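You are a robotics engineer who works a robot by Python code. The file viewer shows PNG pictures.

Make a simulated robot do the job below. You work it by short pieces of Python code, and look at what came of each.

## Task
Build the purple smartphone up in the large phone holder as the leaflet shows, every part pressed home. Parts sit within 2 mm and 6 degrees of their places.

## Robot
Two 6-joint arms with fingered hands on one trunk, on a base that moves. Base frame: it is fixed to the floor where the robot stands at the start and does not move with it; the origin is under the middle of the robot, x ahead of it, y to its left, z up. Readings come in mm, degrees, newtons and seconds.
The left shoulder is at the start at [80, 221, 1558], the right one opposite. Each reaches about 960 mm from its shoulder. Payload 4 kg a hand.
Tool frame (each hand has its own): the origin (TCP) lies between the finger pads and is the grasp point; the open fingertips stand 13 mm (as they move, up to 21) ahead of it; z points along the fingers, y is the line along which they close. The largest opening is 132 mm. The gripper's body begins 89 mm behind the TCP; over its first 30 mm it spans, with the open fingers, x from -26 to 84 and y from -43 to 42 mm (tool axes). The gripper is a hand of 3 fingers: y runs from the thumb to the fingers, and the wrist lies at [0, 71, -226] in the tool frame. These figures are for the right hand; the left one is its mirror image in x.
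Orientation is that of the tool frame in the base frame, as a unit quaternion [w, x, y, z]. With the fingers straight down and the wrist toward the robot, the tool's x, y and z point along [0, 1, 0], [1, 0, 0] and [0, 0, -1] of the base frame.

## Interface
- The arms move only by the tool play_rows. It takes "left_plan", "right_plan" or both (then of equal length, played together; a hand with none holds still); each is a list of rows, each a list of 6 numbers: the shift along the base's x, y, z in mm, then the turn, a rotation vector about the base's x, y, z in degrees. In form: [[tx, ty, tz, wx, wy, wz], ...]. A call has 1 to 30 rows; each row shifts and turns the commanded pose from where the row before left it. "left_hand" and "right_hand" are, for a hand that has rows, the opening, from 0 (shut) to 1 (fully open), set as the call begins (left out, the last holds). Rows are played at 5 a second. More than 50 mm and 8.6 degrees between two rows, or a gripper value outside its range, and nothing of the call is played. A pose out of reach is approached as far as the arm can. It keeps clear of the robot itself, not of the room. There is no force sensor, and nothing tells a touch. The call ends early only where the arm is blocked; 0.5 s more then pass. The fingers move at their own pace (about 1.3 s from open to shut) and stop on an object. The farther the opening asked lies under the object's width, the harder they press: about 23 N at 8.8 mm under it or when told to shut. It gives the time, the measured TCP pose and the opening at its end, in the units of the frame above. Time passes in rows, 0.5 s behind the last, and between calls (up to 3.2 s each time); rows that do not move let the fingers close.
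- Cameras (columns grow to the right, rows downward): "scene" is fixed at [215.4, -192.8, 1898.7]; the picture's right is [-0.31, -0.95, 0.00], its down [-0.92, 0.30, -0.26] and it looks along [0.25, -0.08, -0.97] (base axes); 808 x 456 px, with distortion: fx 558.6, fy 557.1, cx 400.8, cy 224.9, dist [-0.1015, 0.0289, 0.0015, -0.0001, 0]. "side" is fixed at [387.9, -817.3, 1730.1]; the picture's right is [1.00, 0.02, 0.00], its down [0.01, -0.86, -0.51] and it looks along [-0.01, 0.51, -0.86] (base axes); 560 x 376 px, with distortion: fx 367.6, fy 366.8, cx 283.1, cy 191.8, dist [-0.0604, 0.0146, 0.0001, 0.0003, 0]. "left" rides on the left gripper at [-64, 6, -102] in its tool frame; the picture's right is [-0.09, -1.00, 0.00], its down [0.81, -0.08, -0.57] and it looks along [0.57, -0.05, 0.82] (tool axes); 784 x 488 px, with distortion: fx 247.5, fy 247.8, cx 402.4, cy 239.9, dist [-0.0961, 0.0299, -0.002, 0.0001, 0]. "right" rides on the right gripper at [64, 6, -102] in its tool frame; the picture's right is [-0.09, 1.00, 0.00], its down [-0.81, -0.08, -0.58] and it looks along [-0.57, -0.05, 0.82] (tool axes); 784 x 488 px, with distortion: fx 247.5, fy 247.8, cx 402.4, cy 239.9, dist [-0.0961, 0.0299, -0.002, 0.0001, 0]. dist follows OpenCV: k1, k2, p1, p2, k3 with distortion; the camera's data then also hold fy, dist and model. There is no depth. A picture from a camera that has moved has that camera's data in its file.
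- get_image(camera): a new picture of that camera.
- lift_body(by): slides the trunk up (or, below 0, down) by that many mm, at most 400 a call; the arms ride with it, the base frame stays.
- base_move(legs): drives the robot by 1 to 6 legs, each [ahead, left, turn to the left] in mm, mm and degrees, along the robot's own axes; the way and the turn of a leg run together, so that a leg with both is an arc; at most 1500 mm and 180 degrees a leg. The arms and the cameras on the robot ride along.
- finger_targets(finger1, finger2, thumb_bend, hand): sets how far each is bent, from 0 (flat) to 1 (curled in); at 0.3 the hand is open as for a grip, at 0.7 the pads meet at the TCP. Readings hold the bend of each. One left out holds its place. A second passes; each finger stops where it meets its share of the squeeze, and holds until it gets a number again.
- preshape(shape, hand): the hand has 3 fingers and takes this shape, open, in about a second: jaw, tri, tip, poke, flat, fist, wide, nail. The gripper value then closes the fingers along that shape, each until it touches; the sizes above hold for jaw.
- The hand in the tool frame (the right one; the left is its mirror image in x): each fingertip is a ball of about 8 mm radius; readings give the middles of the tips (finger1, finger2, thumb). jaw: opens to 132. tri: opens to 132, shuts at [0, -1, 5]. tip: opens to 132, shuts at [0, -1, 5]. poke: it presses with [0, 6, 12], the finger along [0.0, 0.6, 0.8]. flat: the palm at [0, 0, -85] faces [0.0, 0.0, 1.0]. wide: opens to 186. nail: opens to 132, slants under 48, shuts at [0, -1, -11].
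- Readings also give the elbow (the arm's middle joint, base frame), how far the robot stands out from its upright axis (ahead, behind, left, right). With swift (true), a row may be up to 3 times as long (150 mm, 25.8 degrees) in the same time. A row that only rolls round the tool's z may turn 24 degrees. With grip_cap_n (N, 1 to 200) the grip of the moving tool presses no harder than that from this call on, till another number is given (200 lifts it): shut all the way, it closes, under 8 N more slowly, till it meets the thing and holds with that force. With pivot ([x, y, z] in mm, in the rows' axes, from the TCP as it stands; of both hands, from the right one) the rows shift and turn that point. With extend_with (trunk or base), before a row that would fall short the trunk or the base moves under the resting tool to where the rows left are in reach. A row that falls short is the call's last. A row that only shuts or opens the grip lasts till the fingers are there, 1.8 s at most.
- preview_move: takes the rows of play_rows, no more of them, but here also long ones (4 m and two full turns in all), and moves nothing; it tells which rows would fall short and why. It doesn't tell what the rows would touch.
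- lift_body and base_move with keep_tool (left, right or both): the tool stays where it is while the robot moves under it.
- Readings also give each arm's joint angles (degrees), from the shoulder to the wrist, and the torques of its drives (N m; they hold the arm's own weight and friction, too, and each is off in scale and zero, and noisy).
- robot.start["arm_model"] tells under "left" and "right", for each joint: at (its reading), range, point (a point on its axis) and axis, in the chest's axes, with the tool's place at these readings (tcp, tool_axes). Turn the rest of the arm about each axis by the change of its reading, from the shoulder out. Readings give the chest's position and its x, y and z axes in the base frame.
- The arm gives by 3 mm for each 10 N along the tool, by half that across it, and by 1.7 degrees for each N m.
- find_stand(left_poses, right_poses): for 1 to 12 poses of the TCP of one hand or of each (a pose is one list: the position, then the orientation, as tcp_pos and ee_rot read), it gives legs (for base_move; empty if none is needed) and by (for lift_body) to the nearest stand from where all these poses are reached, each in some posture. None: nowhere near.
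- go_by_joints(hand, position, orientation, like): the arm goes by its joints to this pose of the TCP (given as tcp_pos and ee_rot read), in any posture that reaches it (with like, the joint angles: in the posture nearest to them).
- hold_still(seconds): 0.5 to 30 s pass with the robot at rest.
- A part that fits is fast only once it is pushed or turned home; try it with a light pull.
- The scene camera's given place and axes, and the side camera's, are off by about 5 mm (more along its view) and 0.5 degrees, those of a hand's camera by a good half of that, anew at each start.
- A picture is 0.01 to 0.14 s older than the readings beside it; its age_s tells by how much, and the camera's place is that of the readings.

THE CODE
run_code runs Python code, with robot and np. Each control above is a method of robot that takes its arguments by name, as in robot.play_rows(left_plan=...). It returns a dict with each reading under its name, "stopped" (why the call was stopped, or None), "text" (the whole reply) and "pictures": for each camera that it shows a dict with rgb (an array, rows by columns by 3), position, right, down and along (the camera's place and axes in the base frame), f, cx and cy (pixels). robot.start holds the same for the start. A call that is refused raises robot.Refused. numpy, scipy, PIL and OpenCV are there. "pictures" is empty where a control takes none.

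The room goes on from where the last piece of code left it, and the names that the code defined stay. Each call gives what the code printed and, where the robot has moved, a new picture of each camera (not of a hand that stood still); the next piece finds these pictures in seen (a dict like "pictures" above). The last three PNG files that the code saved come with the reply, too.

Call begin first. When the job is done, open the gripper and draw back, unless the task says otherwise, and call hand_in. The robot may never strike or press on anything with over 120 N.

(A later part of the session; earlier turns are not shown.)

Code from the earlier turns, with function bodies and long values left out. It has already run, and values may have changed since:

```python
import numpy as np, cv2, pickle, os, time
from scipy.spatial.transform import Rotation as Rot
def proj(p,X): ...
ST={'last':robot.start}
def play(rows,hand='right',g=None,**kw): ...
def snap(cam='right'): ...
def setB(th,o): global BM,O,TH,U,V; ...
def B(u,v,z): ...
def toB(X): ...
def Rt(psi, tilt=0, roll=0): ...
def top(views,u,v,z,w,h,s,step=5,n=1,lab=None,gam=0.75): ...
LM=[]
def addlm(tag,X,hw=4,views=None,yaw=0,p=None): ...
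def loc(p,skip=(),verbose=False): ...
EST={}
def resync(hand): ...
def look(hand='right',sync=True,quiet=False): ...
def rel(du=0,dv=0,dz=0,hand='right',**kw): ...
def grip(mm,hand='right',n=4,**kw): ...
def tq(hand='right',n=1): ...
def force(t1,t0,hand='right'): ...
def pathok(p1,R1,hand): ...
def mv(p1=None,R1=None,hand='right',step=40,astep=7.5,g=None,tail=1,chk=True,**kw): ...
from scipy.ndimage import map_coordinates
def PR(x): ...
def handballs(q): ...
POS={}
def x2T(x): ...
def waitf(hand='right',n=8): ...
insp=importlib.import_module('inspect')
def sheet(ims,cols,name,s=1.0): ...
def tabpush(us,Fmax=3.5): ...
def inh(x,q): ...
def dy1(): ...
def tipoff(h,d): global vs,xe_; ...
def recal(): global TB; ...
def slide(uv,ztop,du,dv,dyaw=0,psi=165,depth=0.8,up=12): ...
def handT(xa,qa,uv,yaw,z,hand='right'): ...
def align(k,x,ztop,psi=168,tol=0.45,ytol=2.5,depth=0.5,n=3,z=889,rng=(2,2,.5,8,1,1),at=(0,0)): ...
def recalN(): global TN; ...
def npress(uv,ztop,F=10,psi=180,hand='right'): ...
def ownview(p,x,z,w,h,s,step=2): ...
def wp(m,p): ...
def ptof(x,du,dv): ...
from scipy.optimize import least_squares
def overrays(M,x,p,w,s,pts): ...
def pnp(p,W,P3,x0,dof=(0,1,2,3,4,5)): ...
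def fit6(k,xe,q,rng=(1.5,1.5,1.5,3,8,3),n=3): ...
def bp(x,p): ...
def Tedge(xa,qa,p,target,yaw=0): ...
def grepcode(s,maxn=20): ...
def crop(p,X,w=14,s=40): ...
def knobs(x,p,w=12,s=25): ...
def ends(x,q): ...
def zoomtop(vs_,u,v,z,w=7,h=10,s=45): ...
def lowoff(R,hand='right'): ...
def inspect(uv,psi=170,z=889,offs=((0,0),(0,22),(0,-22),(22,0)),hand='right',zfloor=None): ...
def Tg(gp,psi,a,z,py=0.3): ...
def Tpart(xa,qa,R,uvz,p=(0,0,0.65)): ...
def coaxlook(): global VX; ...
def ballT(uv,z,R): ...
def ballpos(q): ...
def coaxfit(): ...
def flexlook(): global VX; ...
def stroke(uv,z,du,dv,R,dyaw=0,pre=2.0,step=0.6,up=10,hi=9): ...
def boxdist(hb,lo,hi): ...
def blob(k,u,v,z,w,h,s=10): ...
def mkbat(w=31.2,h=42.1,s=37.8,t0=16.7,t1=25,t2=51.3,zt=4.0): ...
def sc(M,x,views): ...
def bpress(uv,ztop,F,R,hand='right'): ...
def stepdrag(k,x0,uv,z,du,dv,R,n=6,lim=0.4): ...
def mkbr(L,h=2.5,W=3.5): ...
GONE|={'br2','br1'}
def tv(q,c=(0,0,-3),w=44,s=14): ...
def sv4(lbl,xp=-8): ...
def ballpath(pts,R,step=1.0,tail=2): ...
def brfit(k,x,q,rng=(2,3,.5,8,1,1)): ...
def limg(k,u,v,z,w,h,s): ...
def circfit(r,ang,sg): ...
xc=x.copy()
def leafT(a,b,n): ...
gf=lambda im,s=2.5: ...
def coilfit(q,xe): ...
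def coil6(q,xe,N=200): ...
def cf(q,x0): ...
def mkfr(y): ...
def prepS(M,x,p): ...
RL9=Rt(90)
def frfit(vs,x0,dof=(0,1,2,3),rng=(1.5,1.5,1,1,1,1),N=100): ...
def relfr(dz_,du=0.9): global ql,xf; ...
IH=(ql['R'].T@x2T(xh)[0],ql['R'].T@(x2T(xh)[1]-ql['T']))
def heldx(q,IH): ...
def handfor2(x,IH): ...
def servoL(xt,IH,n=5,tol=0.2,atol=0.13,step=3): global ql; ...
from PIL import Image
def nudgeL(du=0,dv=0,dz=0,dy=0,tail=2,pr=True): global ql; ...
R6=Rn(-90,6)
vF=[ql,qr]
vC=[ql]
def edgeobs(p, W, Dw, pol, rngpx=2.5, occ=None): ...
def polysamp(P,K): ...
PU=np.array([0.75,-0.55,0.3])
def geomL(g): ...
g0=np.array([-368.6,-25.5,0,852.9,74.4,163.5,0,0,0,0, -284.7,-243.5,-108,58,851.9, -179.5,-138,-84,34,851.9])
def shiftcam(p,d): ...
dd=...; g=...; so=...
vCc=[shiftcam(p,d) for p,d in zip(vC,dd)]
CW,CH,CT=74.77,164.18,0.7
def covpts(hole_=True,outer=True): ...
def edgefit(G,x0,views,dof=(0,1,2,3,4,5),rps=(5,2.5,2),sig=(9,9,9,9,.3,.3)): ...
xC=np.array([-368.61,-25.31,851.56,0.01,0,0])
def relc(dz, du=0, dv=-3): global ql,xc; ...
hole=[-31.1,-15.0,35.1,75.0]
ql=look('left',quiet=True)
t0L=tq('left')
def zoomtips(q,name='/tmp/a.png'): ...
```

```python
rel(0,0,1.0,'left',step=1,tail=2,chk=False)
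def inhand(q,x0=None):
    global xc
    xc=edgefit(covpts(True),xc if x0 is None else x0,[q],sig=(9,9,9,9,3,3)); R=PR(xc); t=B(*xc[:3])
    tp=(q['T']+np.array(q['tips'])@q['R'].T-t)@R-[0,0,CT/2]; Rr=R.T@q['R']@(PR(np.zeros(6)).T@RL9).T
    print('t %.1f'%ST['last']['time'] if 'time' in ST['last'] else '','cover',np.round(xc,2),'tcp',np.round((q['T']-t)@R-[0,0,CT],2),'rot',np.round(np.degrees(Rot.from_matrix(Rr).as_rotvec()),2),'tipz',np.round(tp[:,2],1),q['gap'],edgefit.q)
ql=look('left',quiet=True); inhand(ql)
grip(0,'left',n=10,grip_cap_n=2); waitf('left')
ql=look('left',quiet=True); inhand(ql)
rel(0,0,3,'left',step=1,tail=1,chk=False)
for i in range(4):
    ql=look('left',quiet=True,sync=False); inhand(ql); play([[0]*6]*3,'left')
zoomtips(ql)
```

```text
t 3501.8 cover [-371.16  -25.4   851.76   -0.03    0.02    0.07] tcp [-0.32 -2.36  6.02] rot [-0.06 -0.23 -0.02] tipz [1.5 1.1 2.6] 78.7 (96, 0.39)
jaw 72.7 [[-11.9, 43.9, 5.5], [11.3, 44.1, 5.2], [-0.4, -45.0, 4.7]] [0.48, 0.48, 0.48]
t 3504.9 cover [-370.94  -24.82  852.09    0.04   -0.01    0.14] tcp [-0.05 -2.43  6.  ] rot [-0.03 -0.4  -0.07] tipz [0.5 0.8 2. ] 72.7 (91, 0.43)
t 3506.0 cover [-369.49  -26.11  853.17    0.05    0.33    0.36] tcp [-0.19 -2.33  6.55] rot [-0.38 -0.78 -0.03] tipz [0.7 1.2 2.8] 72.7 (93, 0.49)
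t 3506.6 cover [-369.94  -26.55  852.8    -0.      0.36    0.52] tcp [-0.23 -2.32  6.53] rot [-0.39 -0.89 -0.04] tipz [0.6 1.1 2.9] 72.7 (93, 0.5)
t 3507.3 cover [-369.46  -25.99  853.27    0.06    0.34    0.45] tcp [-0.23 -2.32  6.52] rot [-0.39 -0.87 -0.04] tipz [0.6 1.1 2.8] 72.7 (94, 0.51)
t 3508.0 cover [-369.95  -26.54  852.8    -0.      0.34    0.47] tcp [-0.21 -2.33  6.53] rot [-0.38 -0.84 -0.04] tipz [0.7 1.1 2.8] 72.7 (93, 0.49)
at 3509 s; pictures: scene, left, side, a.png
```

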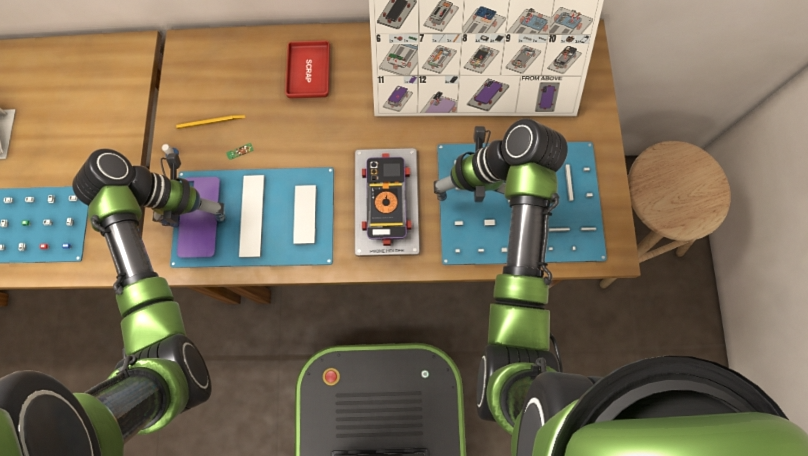

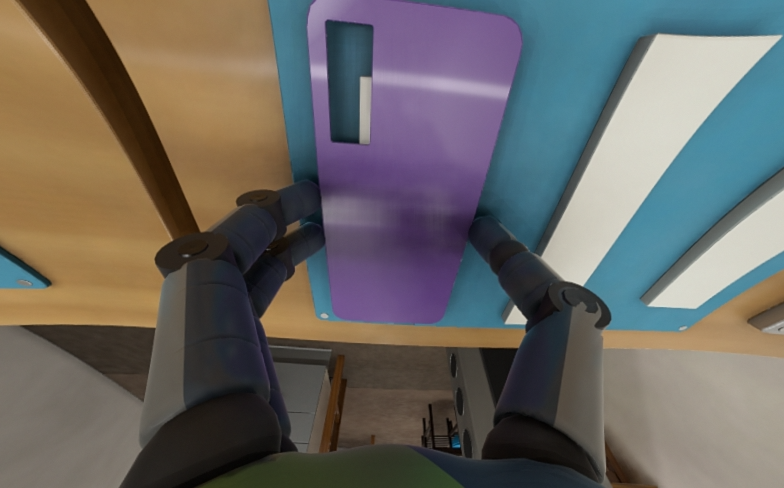

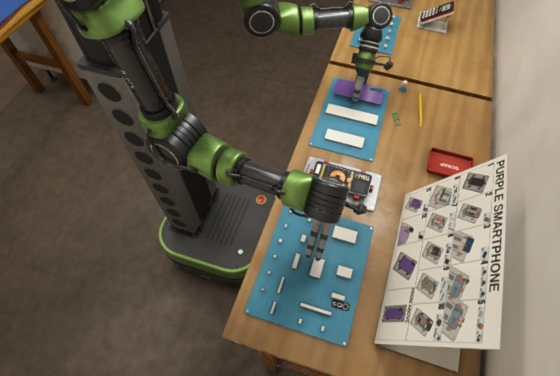

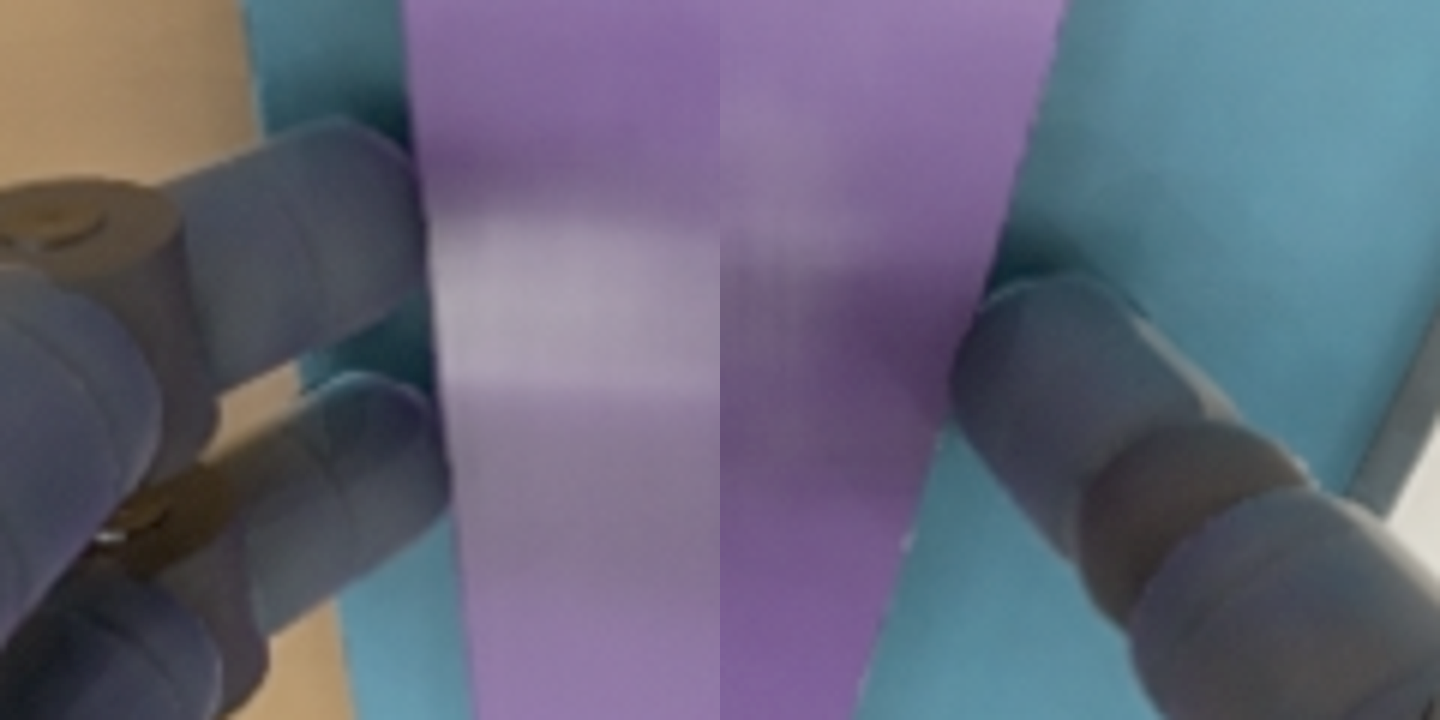

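```python
rel(0,0,4,'left',step=1.5,tail=1,chk=False)
for i in range(5):
    ql=look('left',quiet=True,sync=False); inhand(ql,xc+[0,0,4*(i==0),0,0,0]); play([[0]*6]*5,'left')
```

```text
t 3509.6 cover [-370.18  -25.93  856.22   -0.02    0.09    0.9 ] tcp [-0.33 -2.35  6.27] rot [-0.14 -1.27 -0.06] tipz [0.1 0.5 2.9] 72.7 (81, 0.51)
t 3510.7 cover [-369.81  -25.66  856.66    0.02    0.05    0.81] tcp [-0.32 -2.36  6.26] rot [-0.13 -1.23 -0.06] tipz [0.1 0.5 2.9] 72.7 (79, 0.48)
t 3511.8 cover [-369.78  -25.69  856.64    0.02    0.06    0.83] tcp [-0.32 -2.35  6.28] rot [-0.15 -1.25 -0.06] tipz [0.1 0.5 2.9] 72.7 (79, 0.49)
t 3512.9 cover [-370.18  -25.96  856.23   -0.03    0.07    0.86] tcp [-0.32 -2.35  6.27] rot [-0.14 -1.24 -0.05] tipz [0.1 0.5 2.9] 72.7 (79, 0.49)
t 3514.0 cover [-369.78  -25.69  856.64    0.02    0.07    0.83] tcp [-0.32 -2.35  6.28] rot [-0.15 -1.25 -0.05] tipz [0.1 0.5 2.9] 72.7 (79, 0.48)
at 3515 s; pictures: scene, left, side
```

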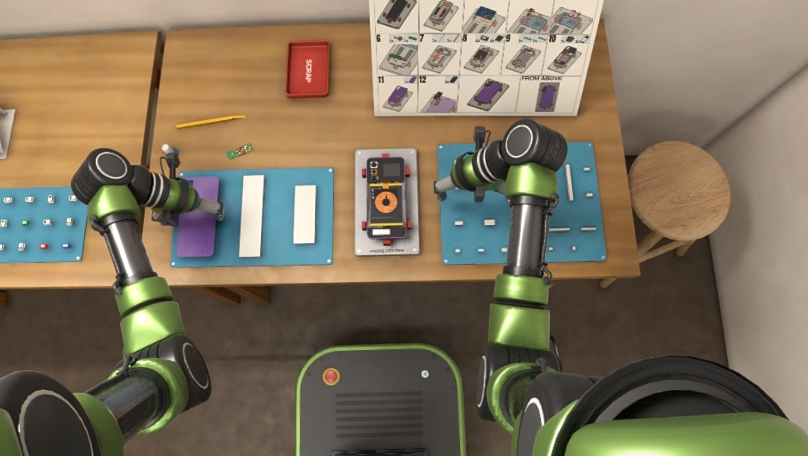

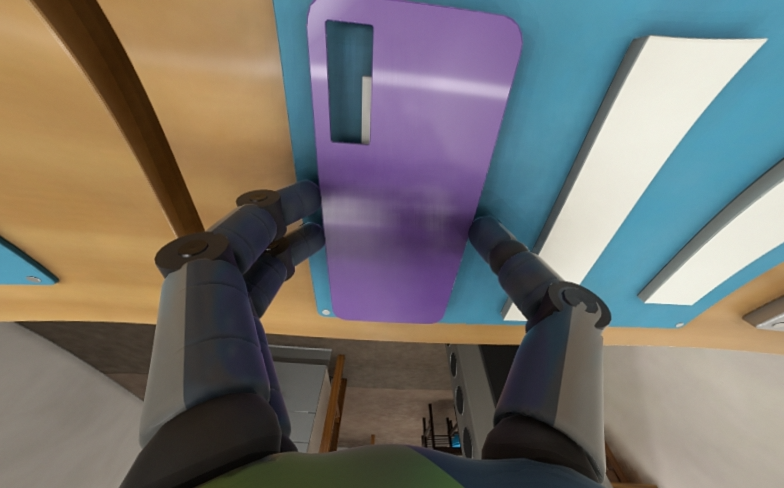

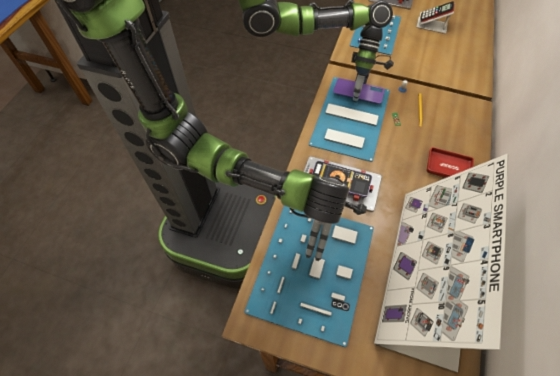

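```python
def getIH(q,x):
    Rp,t=x2T(np.array(x,float)); return (q['R'].T@Rp,q['R'].T@(t-q['T']))
IHf=IH; IH=getIH(ql,xc); print(np.round(heldx(ql,IH),2))
from collections import Counter
print(Counter(l['tag'] for l in LM if l['tag'] not in GONE))
EST['left']=[ql['T'].copy(),ql['R'].copy()]
def smoothmv(T,R,hand='left',vmax=14,tail=1):
    p0,R0=EST[hand]; m,e,cl,lf,q=pathok(T,R,hand)
    if m<0.5 or e>1 or cl<5 or lf<10: raise Exception('path not ok %s'%((m,e,cl,lf),))
    L=np.linalg.norm(T-p0); n=min(29,max(4,int(np.ceil(L/vmax*1.57)))); s=(1-np.cos(np.linspace(0,np.pi,n+1)))/2; rv=np.degrees(Rot.from_matrix(R@R0.T).as_rotvec())
    rows=[list(np.r_[(T-p0)*ds,rv*ds]) for ds in np.diff(s)]+[[0]*6]*tail
    r=play(rows,hand); EST[hand]=[T.copy(),R.copy()]
    if r.get('stopped'): resync(hand); raise Exception('stopped')
def chk():
    global ql,IH
    ql=look('left',quiet=True); inhand(ql,heldx(ql,IH)); 
smoothmv(*handfor2([-370,-25,866,0,0,0],IH),vmax=3); chk()
smoothmv(*handfor2([-150,0,868,0,0,0],IH),vmax=13); chk()
smoothmv(*handfor2([-135,0,886,0,0,0],IH),vmax=5); chk()
```

```text
[-369.78  -25.69  856.64    0.02    0.07    0.83]
Counter({'board': 23, 'txt': 8, 'coilS': 5, 'botS': 4, 'camS': 3, 'shieldT': 2, 'cam3f': 1, 'earS': 1})
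t 3516.6 cover [-369.31  -24.06  866.75    0.13    0.21    0.54] tcp [-0.45 -2.34  6.33] rot [-0.29 -1.49 -0.12] tipz [-0.   0.4  3.1] 72.7 (83, 0.6)
t 3522.3 cover [-150.45   -0.7   867.33   -0.09   -0.11    0.34] tcp [-0.27 -2.23  6.81] rot [-0.21 -1.57  0.05] tipz [0.4 0.8 3.7] 72.6 (86, 0.65)
t 3524.4 cover [-135.49   -0.09  886.1     0.1     0.17    1.69] tcp [-0.67 -2.41  6.57] rot [-0.41 -2.95 -0.05] tipz [-0.9 -0.5  4.5] 72.6 (64, 0.8)
at 3524 s; pictures: scene, left, side
```

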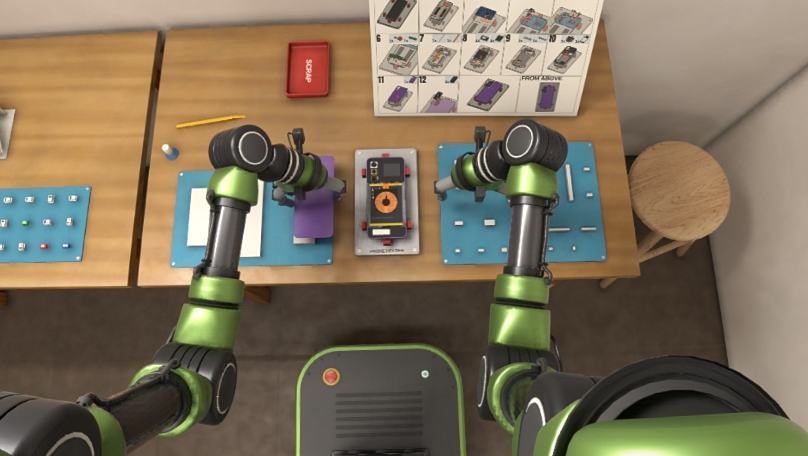

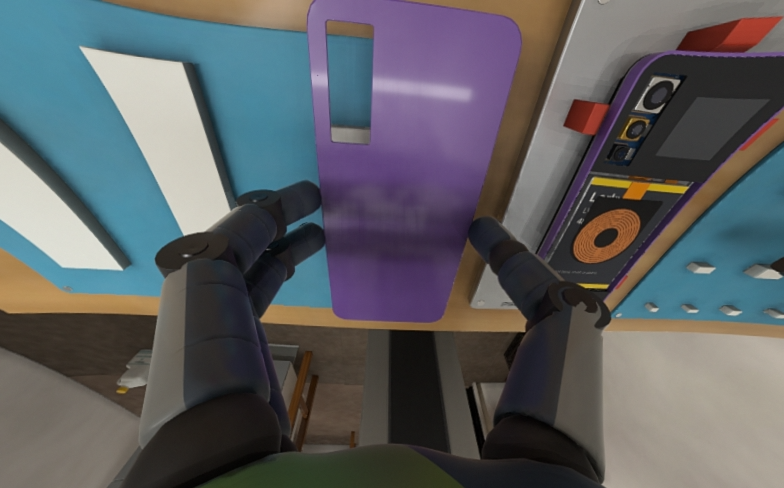

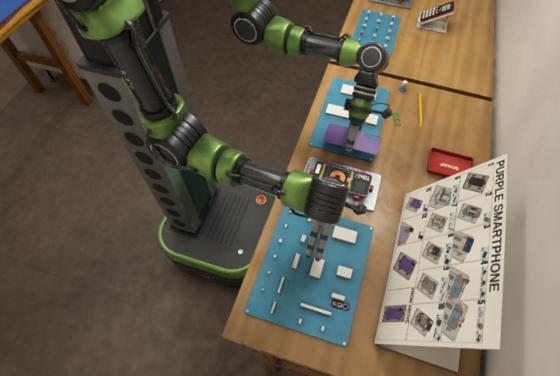

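```python
PU[:]=[0.3,-0.8,0.5]
inhand(ql,heldx(ql,IH))
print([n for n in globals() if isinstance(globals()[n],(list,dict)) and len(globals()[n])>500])
print([(l['tag'],np.round(toB(l['X'])).tolist()) for l in LM if l['tag'] not in GONE])
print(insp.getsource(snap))
```

```text
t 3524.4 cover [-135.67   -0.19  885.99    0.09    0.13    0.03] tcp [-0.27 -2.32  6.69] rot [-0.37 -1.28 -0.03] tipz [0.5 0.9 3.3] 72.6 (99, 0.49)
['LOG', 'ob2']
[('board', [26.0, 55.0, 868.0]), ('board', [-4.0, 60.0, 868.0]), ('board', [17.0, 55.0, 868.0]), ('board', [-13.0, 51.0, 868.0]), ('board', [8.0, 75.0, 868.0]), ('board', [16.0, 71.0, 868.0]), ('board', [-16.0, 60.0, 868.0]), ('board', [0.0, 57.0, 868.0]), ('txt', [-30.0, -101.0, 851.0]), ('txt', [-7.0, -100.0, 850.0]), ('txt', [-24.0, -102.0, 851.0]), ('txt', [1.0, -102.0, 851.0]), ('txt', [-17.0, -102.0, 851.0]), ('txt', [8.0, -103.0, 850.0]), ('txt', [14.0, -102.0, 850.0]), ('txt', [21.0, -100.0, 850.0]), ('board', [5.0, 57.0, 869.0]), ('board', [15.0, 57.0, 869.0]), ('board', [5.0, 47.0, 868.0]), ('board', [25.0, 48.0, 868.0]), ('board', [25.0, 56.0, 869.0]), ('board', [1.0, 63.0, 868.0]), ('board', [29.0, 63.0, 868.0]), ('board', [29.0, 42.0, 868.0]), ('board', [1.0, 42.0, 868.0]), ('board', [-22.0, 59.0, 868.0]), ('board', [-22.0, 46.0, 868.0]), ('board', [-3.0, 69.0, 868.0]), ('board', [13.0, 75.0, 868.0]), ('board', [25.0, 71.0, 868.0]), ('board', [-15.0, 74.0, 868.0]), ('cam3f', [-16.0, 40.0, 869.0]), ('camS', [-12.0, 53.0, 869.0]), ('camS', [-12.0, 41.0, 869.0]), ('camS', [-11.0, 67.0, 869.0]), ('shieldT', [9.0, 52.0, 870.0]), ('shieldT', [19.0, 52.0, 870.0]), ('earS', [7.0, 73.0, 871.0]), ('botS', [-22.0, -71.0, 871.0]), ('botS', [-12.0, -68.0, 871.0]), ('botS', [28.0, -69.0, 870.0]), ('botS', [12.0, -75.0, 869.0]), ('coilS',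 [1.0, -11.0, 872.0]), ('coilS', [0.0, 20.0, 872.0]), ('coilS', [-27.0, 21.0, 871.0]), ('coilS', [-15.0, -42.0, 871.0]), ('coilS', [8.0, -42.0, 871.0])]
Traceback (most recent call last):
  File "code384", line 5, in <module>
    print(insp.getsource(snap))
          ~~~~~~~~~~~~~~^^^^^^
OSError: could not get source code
at 3524 s; pictures: none, as the robot has not moved
```

```python
print(type(GONE))
for t in ('board','cam3f','camS','shieldT','earS','botS','coilS'):
    (GONE.add if isinstance(GONE,set) else GONE.append)(t)
sheet([top(vF[0],0,0,868,120,200,5,step=10),top(vF[1],0,0,868,120,200,5,step=10)],2,'/tmp/a.png')
```

```text
<class 'set'>
at 3524 s; pictures: a.png
```

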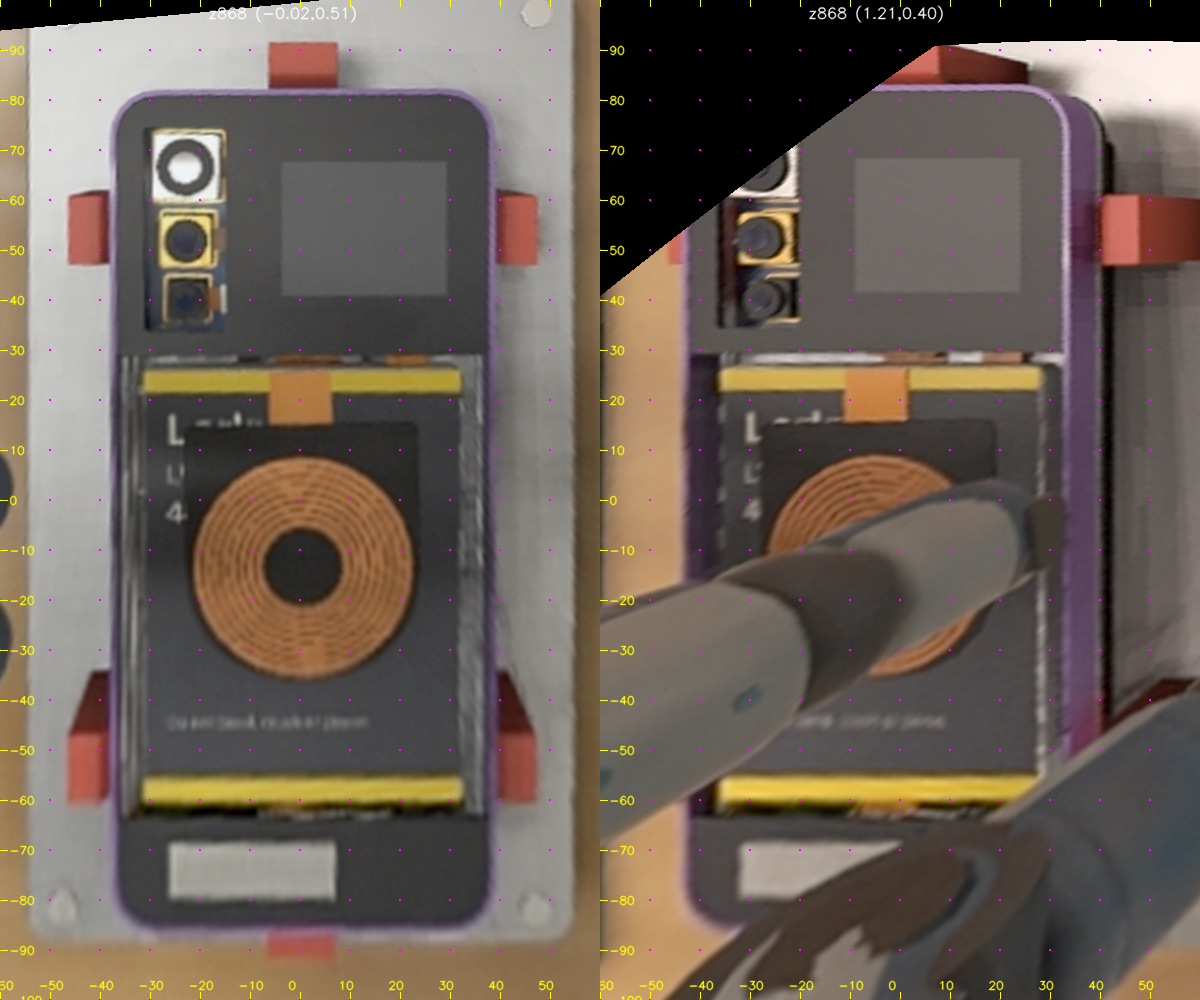

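```python
for uv in [(-46.3,61),(-46.3,47),(47.3,61),(47.3,47),(-46.3,-60.5),(47.3,-60.5),(-6.3,91.5),(7.6,91.5)]: addlm('postL',B(*uv,868),3,p=vF[0])
addlm('postR',B(47.3,61,868),3.5,p=vF[1]); addlm('postR',B(47.3,47.3,868),3.5,p=vF[1])
IH=getIH(ql,xc); EST['left']=[ql['T'].copy(),ql['R'].copy()]
xt=np.array([0.52,0.0,872.4,0.05,0,0])
smoothmv(*handfor2([0.5,0,886,0,0,0],IH),vmax=13,tail=2); ql=look('left'); print(np.round(heldx(ql,IH),2))
smoothmv(*handfor2([0.5,0,878.5,0,0,0],IH),vmax=3,tail=2); ql=look('left'); print(np.round(heldx(ql,IH),2)); qr=look()
_=loc(ql,GONE,verbose=True); _=loc(qr,GONE,verbose=True)
inhand(ql,heldx(ql,IH))
Image.fromarray(qr['rgb'][0:350,0:330]).resize((990,1050),Image.LANCZOS).save('/tmp/b.png')
```

```text
look l 1866 T [  0.38  -2.22 893.86] dev [0.15 0.1  0.47] rot [ 0.24  0.03 -0.03] n 4 sz 0.15
[  0.65   0.13 886.48  -0.03   0.24   0.03]
look l 1867 T [ -0.22  -2.15 885.27] dev [-0.45  0.17 -0.62] rot [ 0.1   0.08 -0.02] n 6 sz 0.09
[  0.04   0.19 877.88  -0.02   0.1    0.08]
look r 1868 T [159.31  -9.67 901.06] dev [-0.23  0.08  0.32] rot [-0.03 -0.11  0.  ] n 3 sz 0.25
[('Rnl', 0.0), ('Lfr', 0.2), ('postL', 1.1), ('postL', 0.1), ('postL', 1.1), ('postL', 0.3), ('postL', 0.1), ('postL', 0.0)]
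[('Rnl', 0.2), ('postR', 0.2), ('postR', 0.2)]
t 3529.7 cover [  0.08   0.23 877.41  -0.03   0.05   0.32] tcp [-0.34 -2.37  7.16] rot [-0.31 -1.53 -0.02] tipz [0.8 1.2 4. ] 72.5 (83, 0.59)
at 3530 s; pictures: scene, left, side, b.png
```

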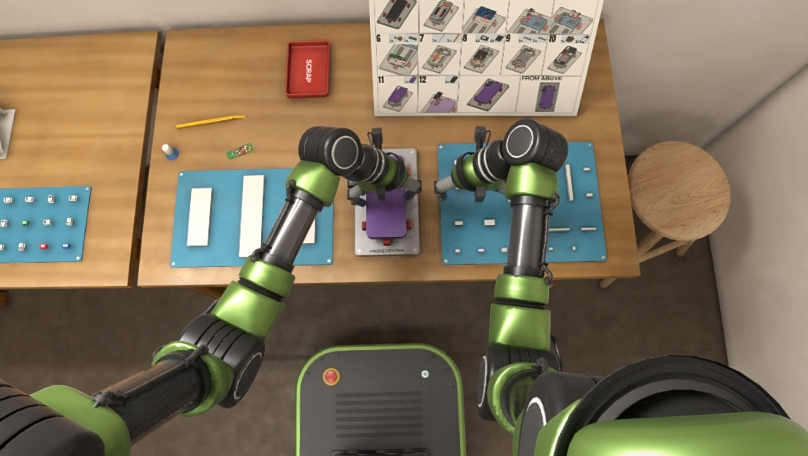

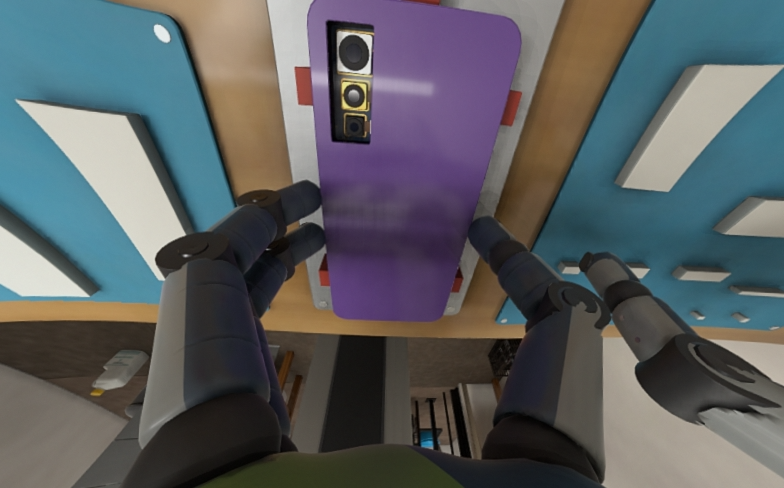

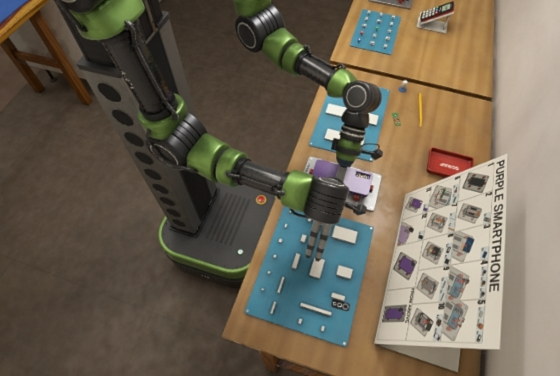

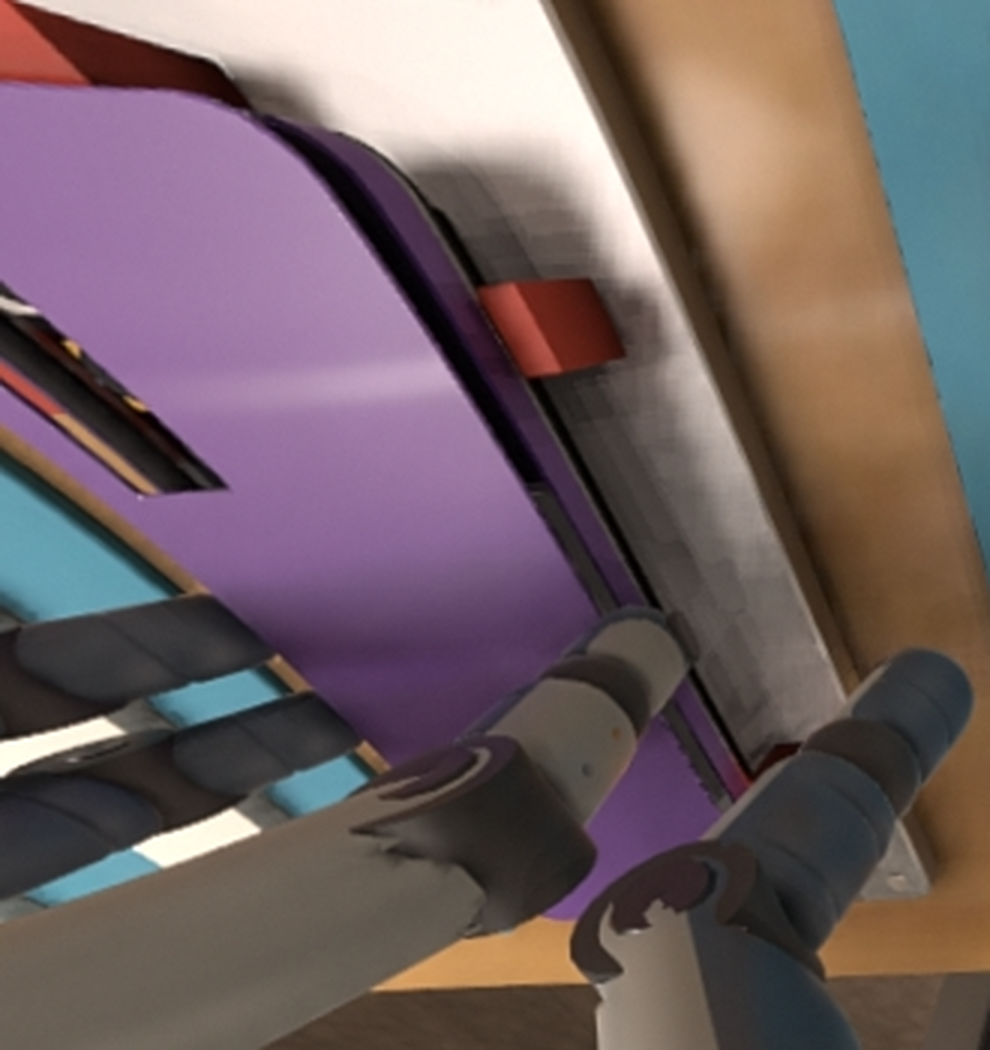

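```python
t0L=tq('left')
x=nudgeL(0.35,-0.15,-3.2,0.03)
inhand(ql,heldx(ql,IH))
x=nudgeL(0.5*(0.52-x[0]),0.5*(0-x[1]),-1.2,0)
inhand(ql,heldx(ql,IH))
qr=look(quiet=True)
Image.fromarray(qr['rgb'][0:350,0:330]).resize((990,1050),Image.LANCZOS).save('/tmp/b.png')
```

```text
[  0.58   0.11 875.05  -0.04   0.17   0.04] F [-0.3 -0.1  0.4] gap 72.5
t 3530.8 cover [  0.66   0.15 874.57  -0.05   0.11   0.44] tcp [-0.41 -2.36  7.16] rot [-0.31 -1.69 -0.02] tipz [0.7 1.1 4.1] 72.5 (81, 0.54)
[  0.52   0.69 873.57  -0.01  -0.45   0.09] F [-0.   0.1 -0.7] gap 72.4
t 3531.6 cover [  0.63   0.74 872.96   0.    -0.27   0.69] tcp [-0.47 -2.35  7.3 ] rot [-0.55 -1.89 -0.04] tipz [0.6 1.1 4.4] 72.4 (84, 0.61)
at 3532 s; pictures: scene, left, side, b.png
```

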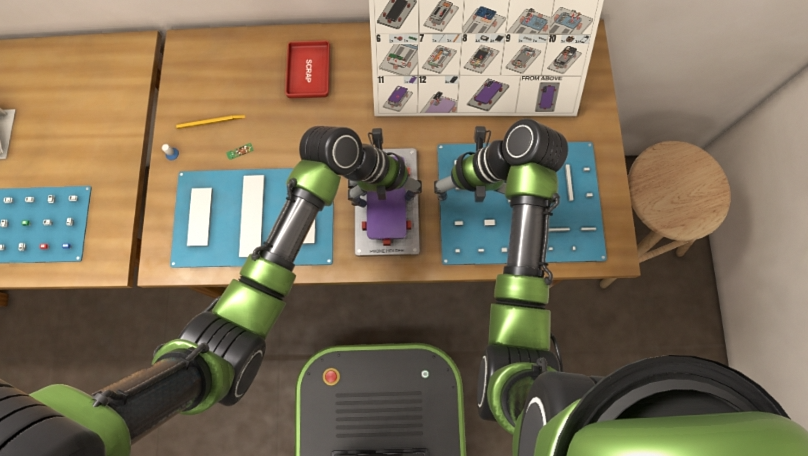

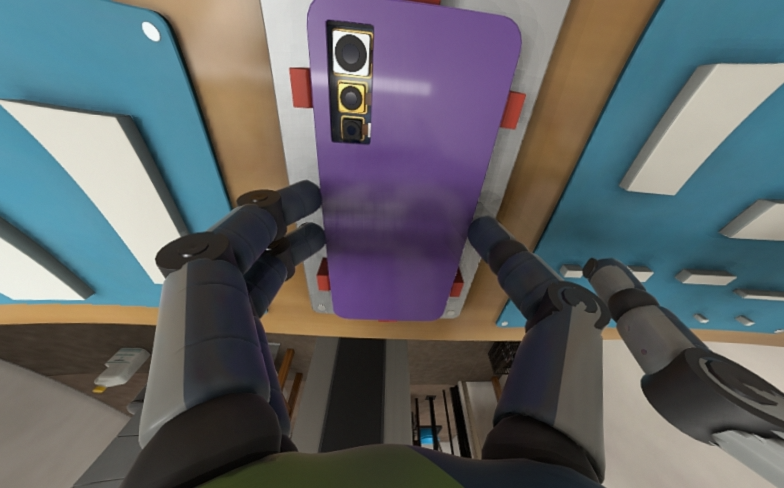

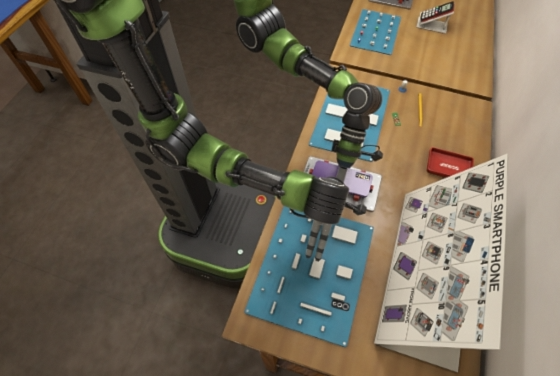

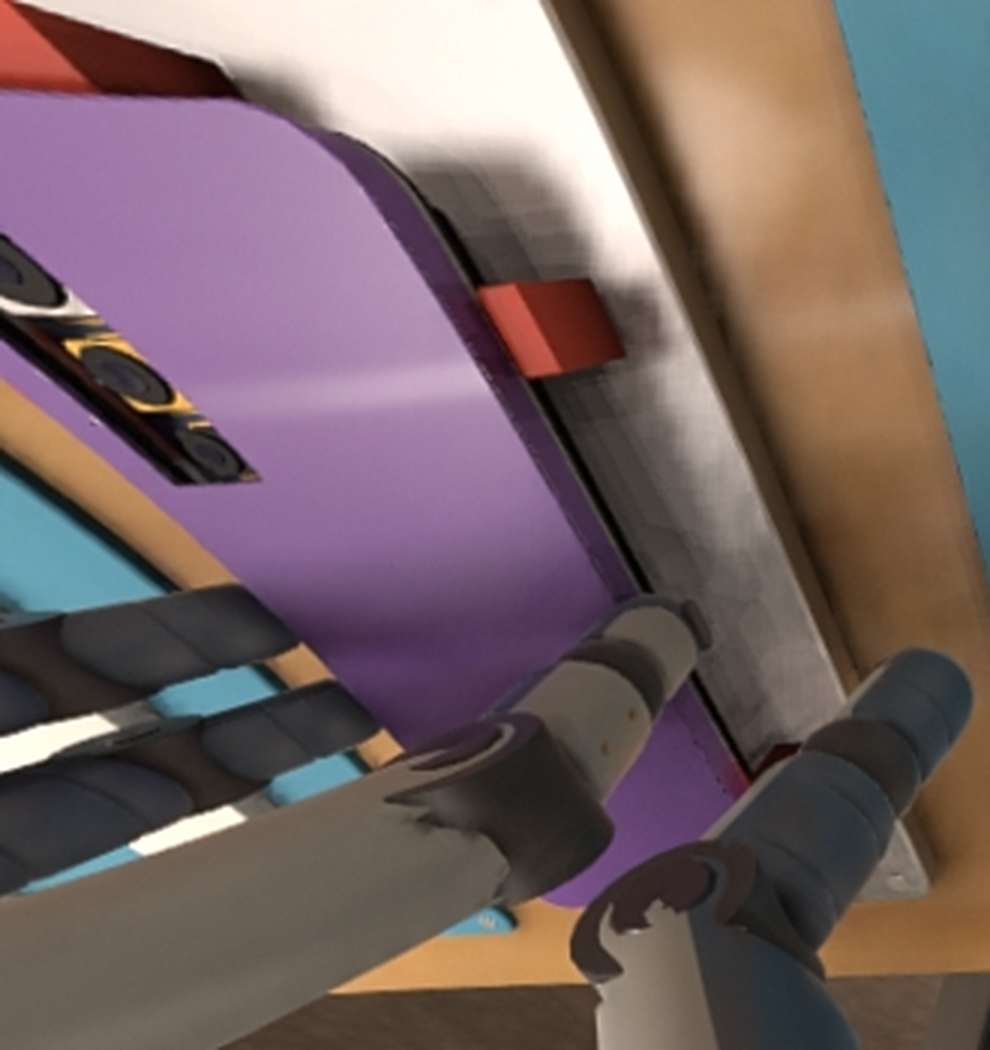

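```python
x=nudgeL(0,-0.45,0,0)
if x[1]>0.35: x=nudgeL(0,-0.25,0,0)
x=nudgeL(0,0,-0.7,0)
inhand(ql,heldx(ql,IH))
qr=look(quiet=True)
sheet([top(ql,0,0,873,110,200,5,step=10),top(qr,0,0,873,110,200,5,step=10)],2,'/tmp/a.png')
```

```text
[  0.54   0.67 873.63  -0.03  -0.43   0.09] F [ 0.   0.1 -1.1] gap 72.4
[  0.92  -0.34 873.93  -0.02  -0.41   0.08] F [-0.2  0.4 -0.9] gap 72.1
[  0.63  -0.52 872.9   -0.04  -0.41   0.04] F [-1.  -0.6  1.3] gap 72.1
t 3533.6 cover [  0.53  -0.52 872.45  -0.02  -0.03   0.2 ] tcp [-0.2  -2.26  7.15] rot [-0.74 -1.44 -0.05] tipz [0.7 1.3 3.9] 72.1 (83, 0.66)
at 3534 s; pictures: scene, side, a.png
```

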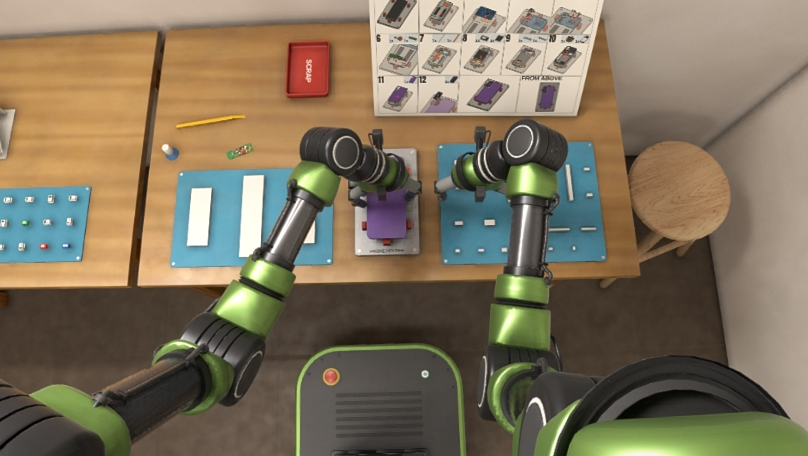

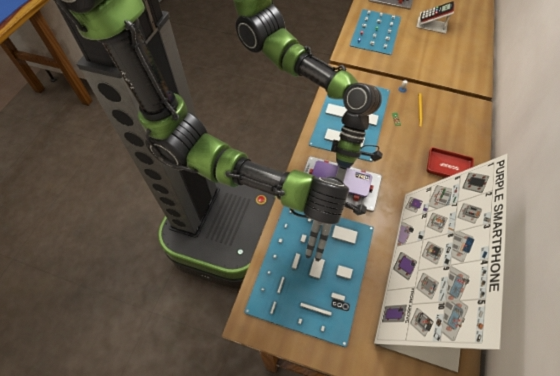

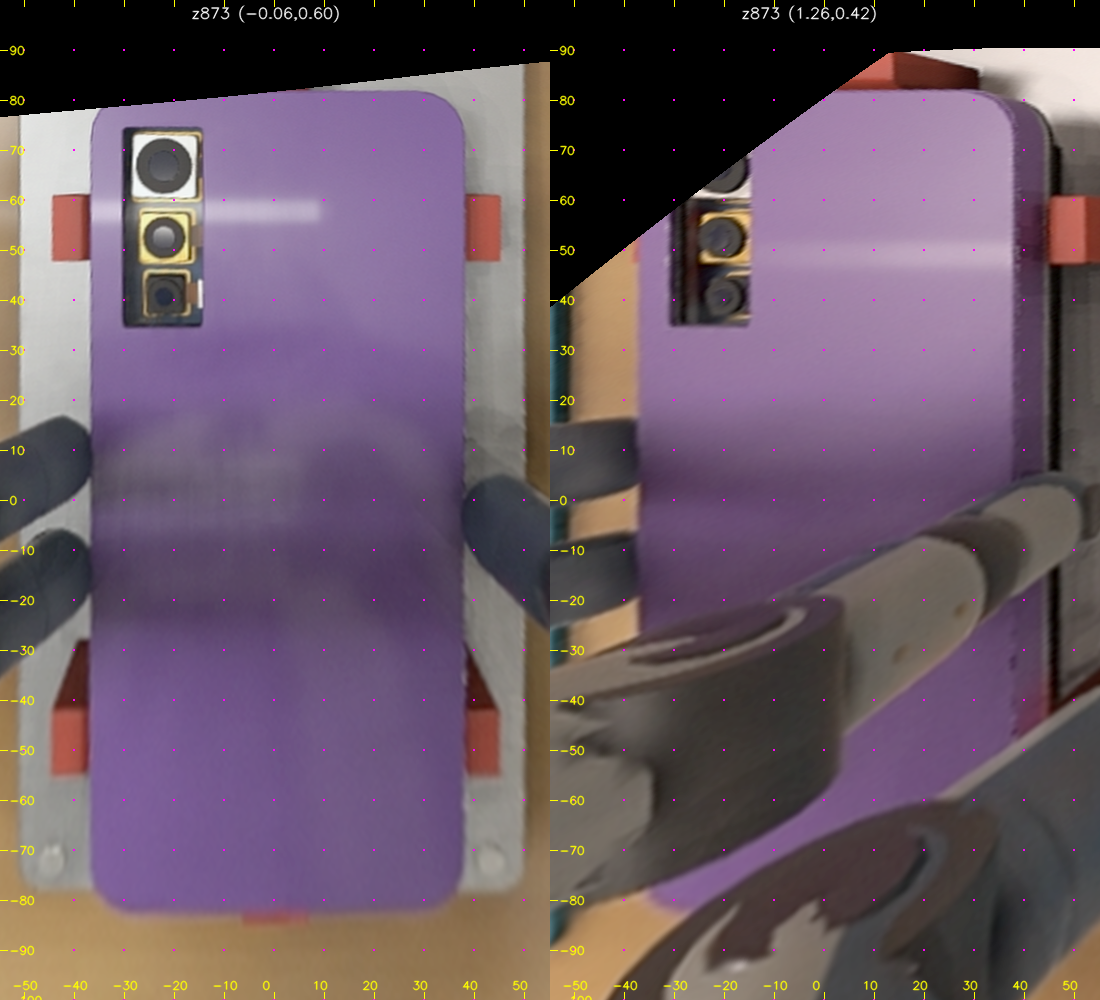

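```python
grip(90,'left',n=8,grip_cap_n=20); waitf('left')
rel(0,8,32,'left',step=8,tail=2); ql=look('left'); qr=look(quiet=True)
xK=edgefit(covpts(True),[0.53,-0.5,872.4,0,0,0],[ql],dof=(0,1,2,3)); print(np.round(xK,2),edgefit.q)
print(np.round(edgefit(covpts(True),[0.53,-0.5,872.4,0,0,0],[ql],dof=(0,1,3)),2),edgefit.q)
sheet([top(ql,0,0,873.1,110,200,5,step=10),top(vF[0],0,0,872.3,110,200,5,step=10)],2,'/tmp/a.png')
```

```text
jaw 89.5 [[-11.5, 53.2, 4.9], [11.9, 52.8, 5.3], [-0.5, -53.7, 4.0]] [0.43, 0.43, 0.43]
look l 1876 T [  1.19   5.22 912.27] dev [ 0.84  0.   -0.04] rot [ 0.02 -0.02  0.03] n 13 sz 0.11
[  0.81  -0.36 872.47  -0.     0.     0.  ] (94, 0.64)
[  0.81  -0.36 872.4   -0.     0.     0.  ] (93, 0.65)
at 3538 s; pictures: scene, left, side, a.png
```

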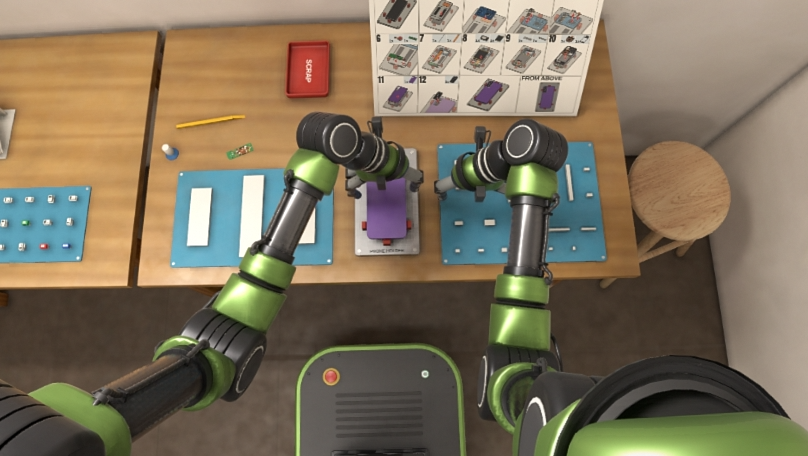

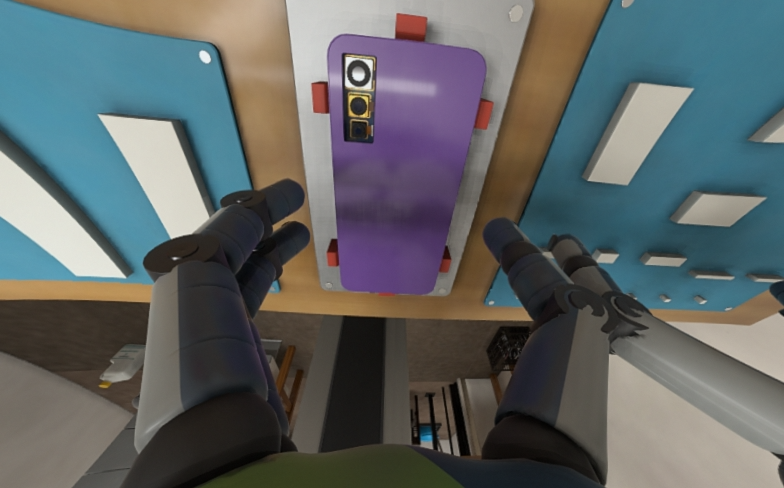

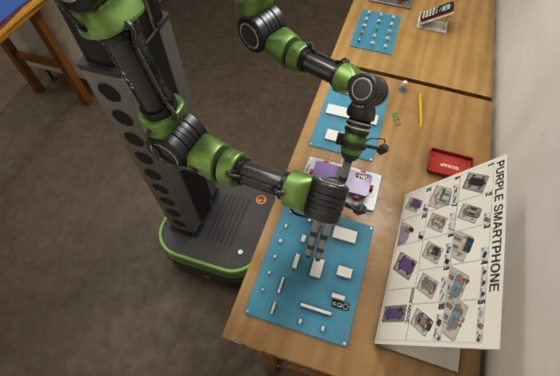

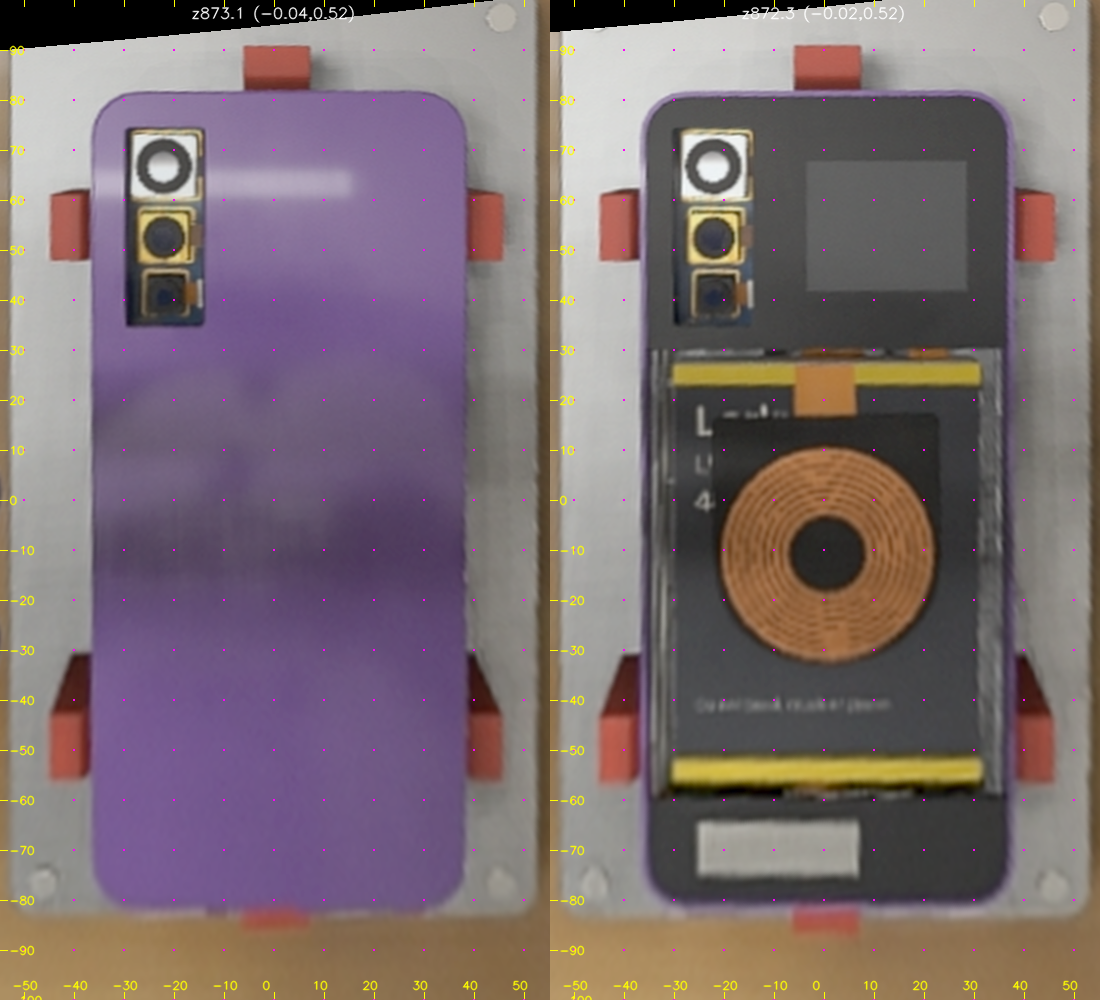

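```python
POS['cover']=xK.copy(); vK=[ql]
mv(B(-200,10,915),RL9,'left',step=30); ql=look('left',quiet=True)
def covmeas(q): 
    x=edgefit(covpts(True,False),POS['cover'],[q],dof=(0,1),rps=(3,2)); return np.round(x[:2],2),edgefit.q
q=bpress((1,0),873.1,14,R6)
mv(B(20,15,905),Rt(-90),step=20,tail=2); qr=look(); print(np.round(edgefit(covpts(True),POS['cover'],[qr],dof=(0,1,2,3)),2),edgefit.q)
```

```text
push cmd/true/F(tip): 878.9/880.4/1.5N(3.6,-0.2,881.4) 877.4/879.9/3.3N(3.5,-0.1,881.1) 875.9/879.5/6.8N(3.5,-0.0,881.0) 874.4/879.3/8.1N(2.4,-0.3,881.6) 872.9/878.7/11.7N(3.2,0.5,882.3) 871.4/878.1/14.1N(3.4,0.5,881.9)
look r 1888 T [ 19.9   16.12 905.97] dev [-0.1   1.12  0.97] rot [-0.05  0.14  0.2 ] n 11 sz 0.12
[  0.44  -0.19 872.43   0.04   0.     0.  ] (100, 0.57)
at 3551 s; pictures: scene, right, left, side
```

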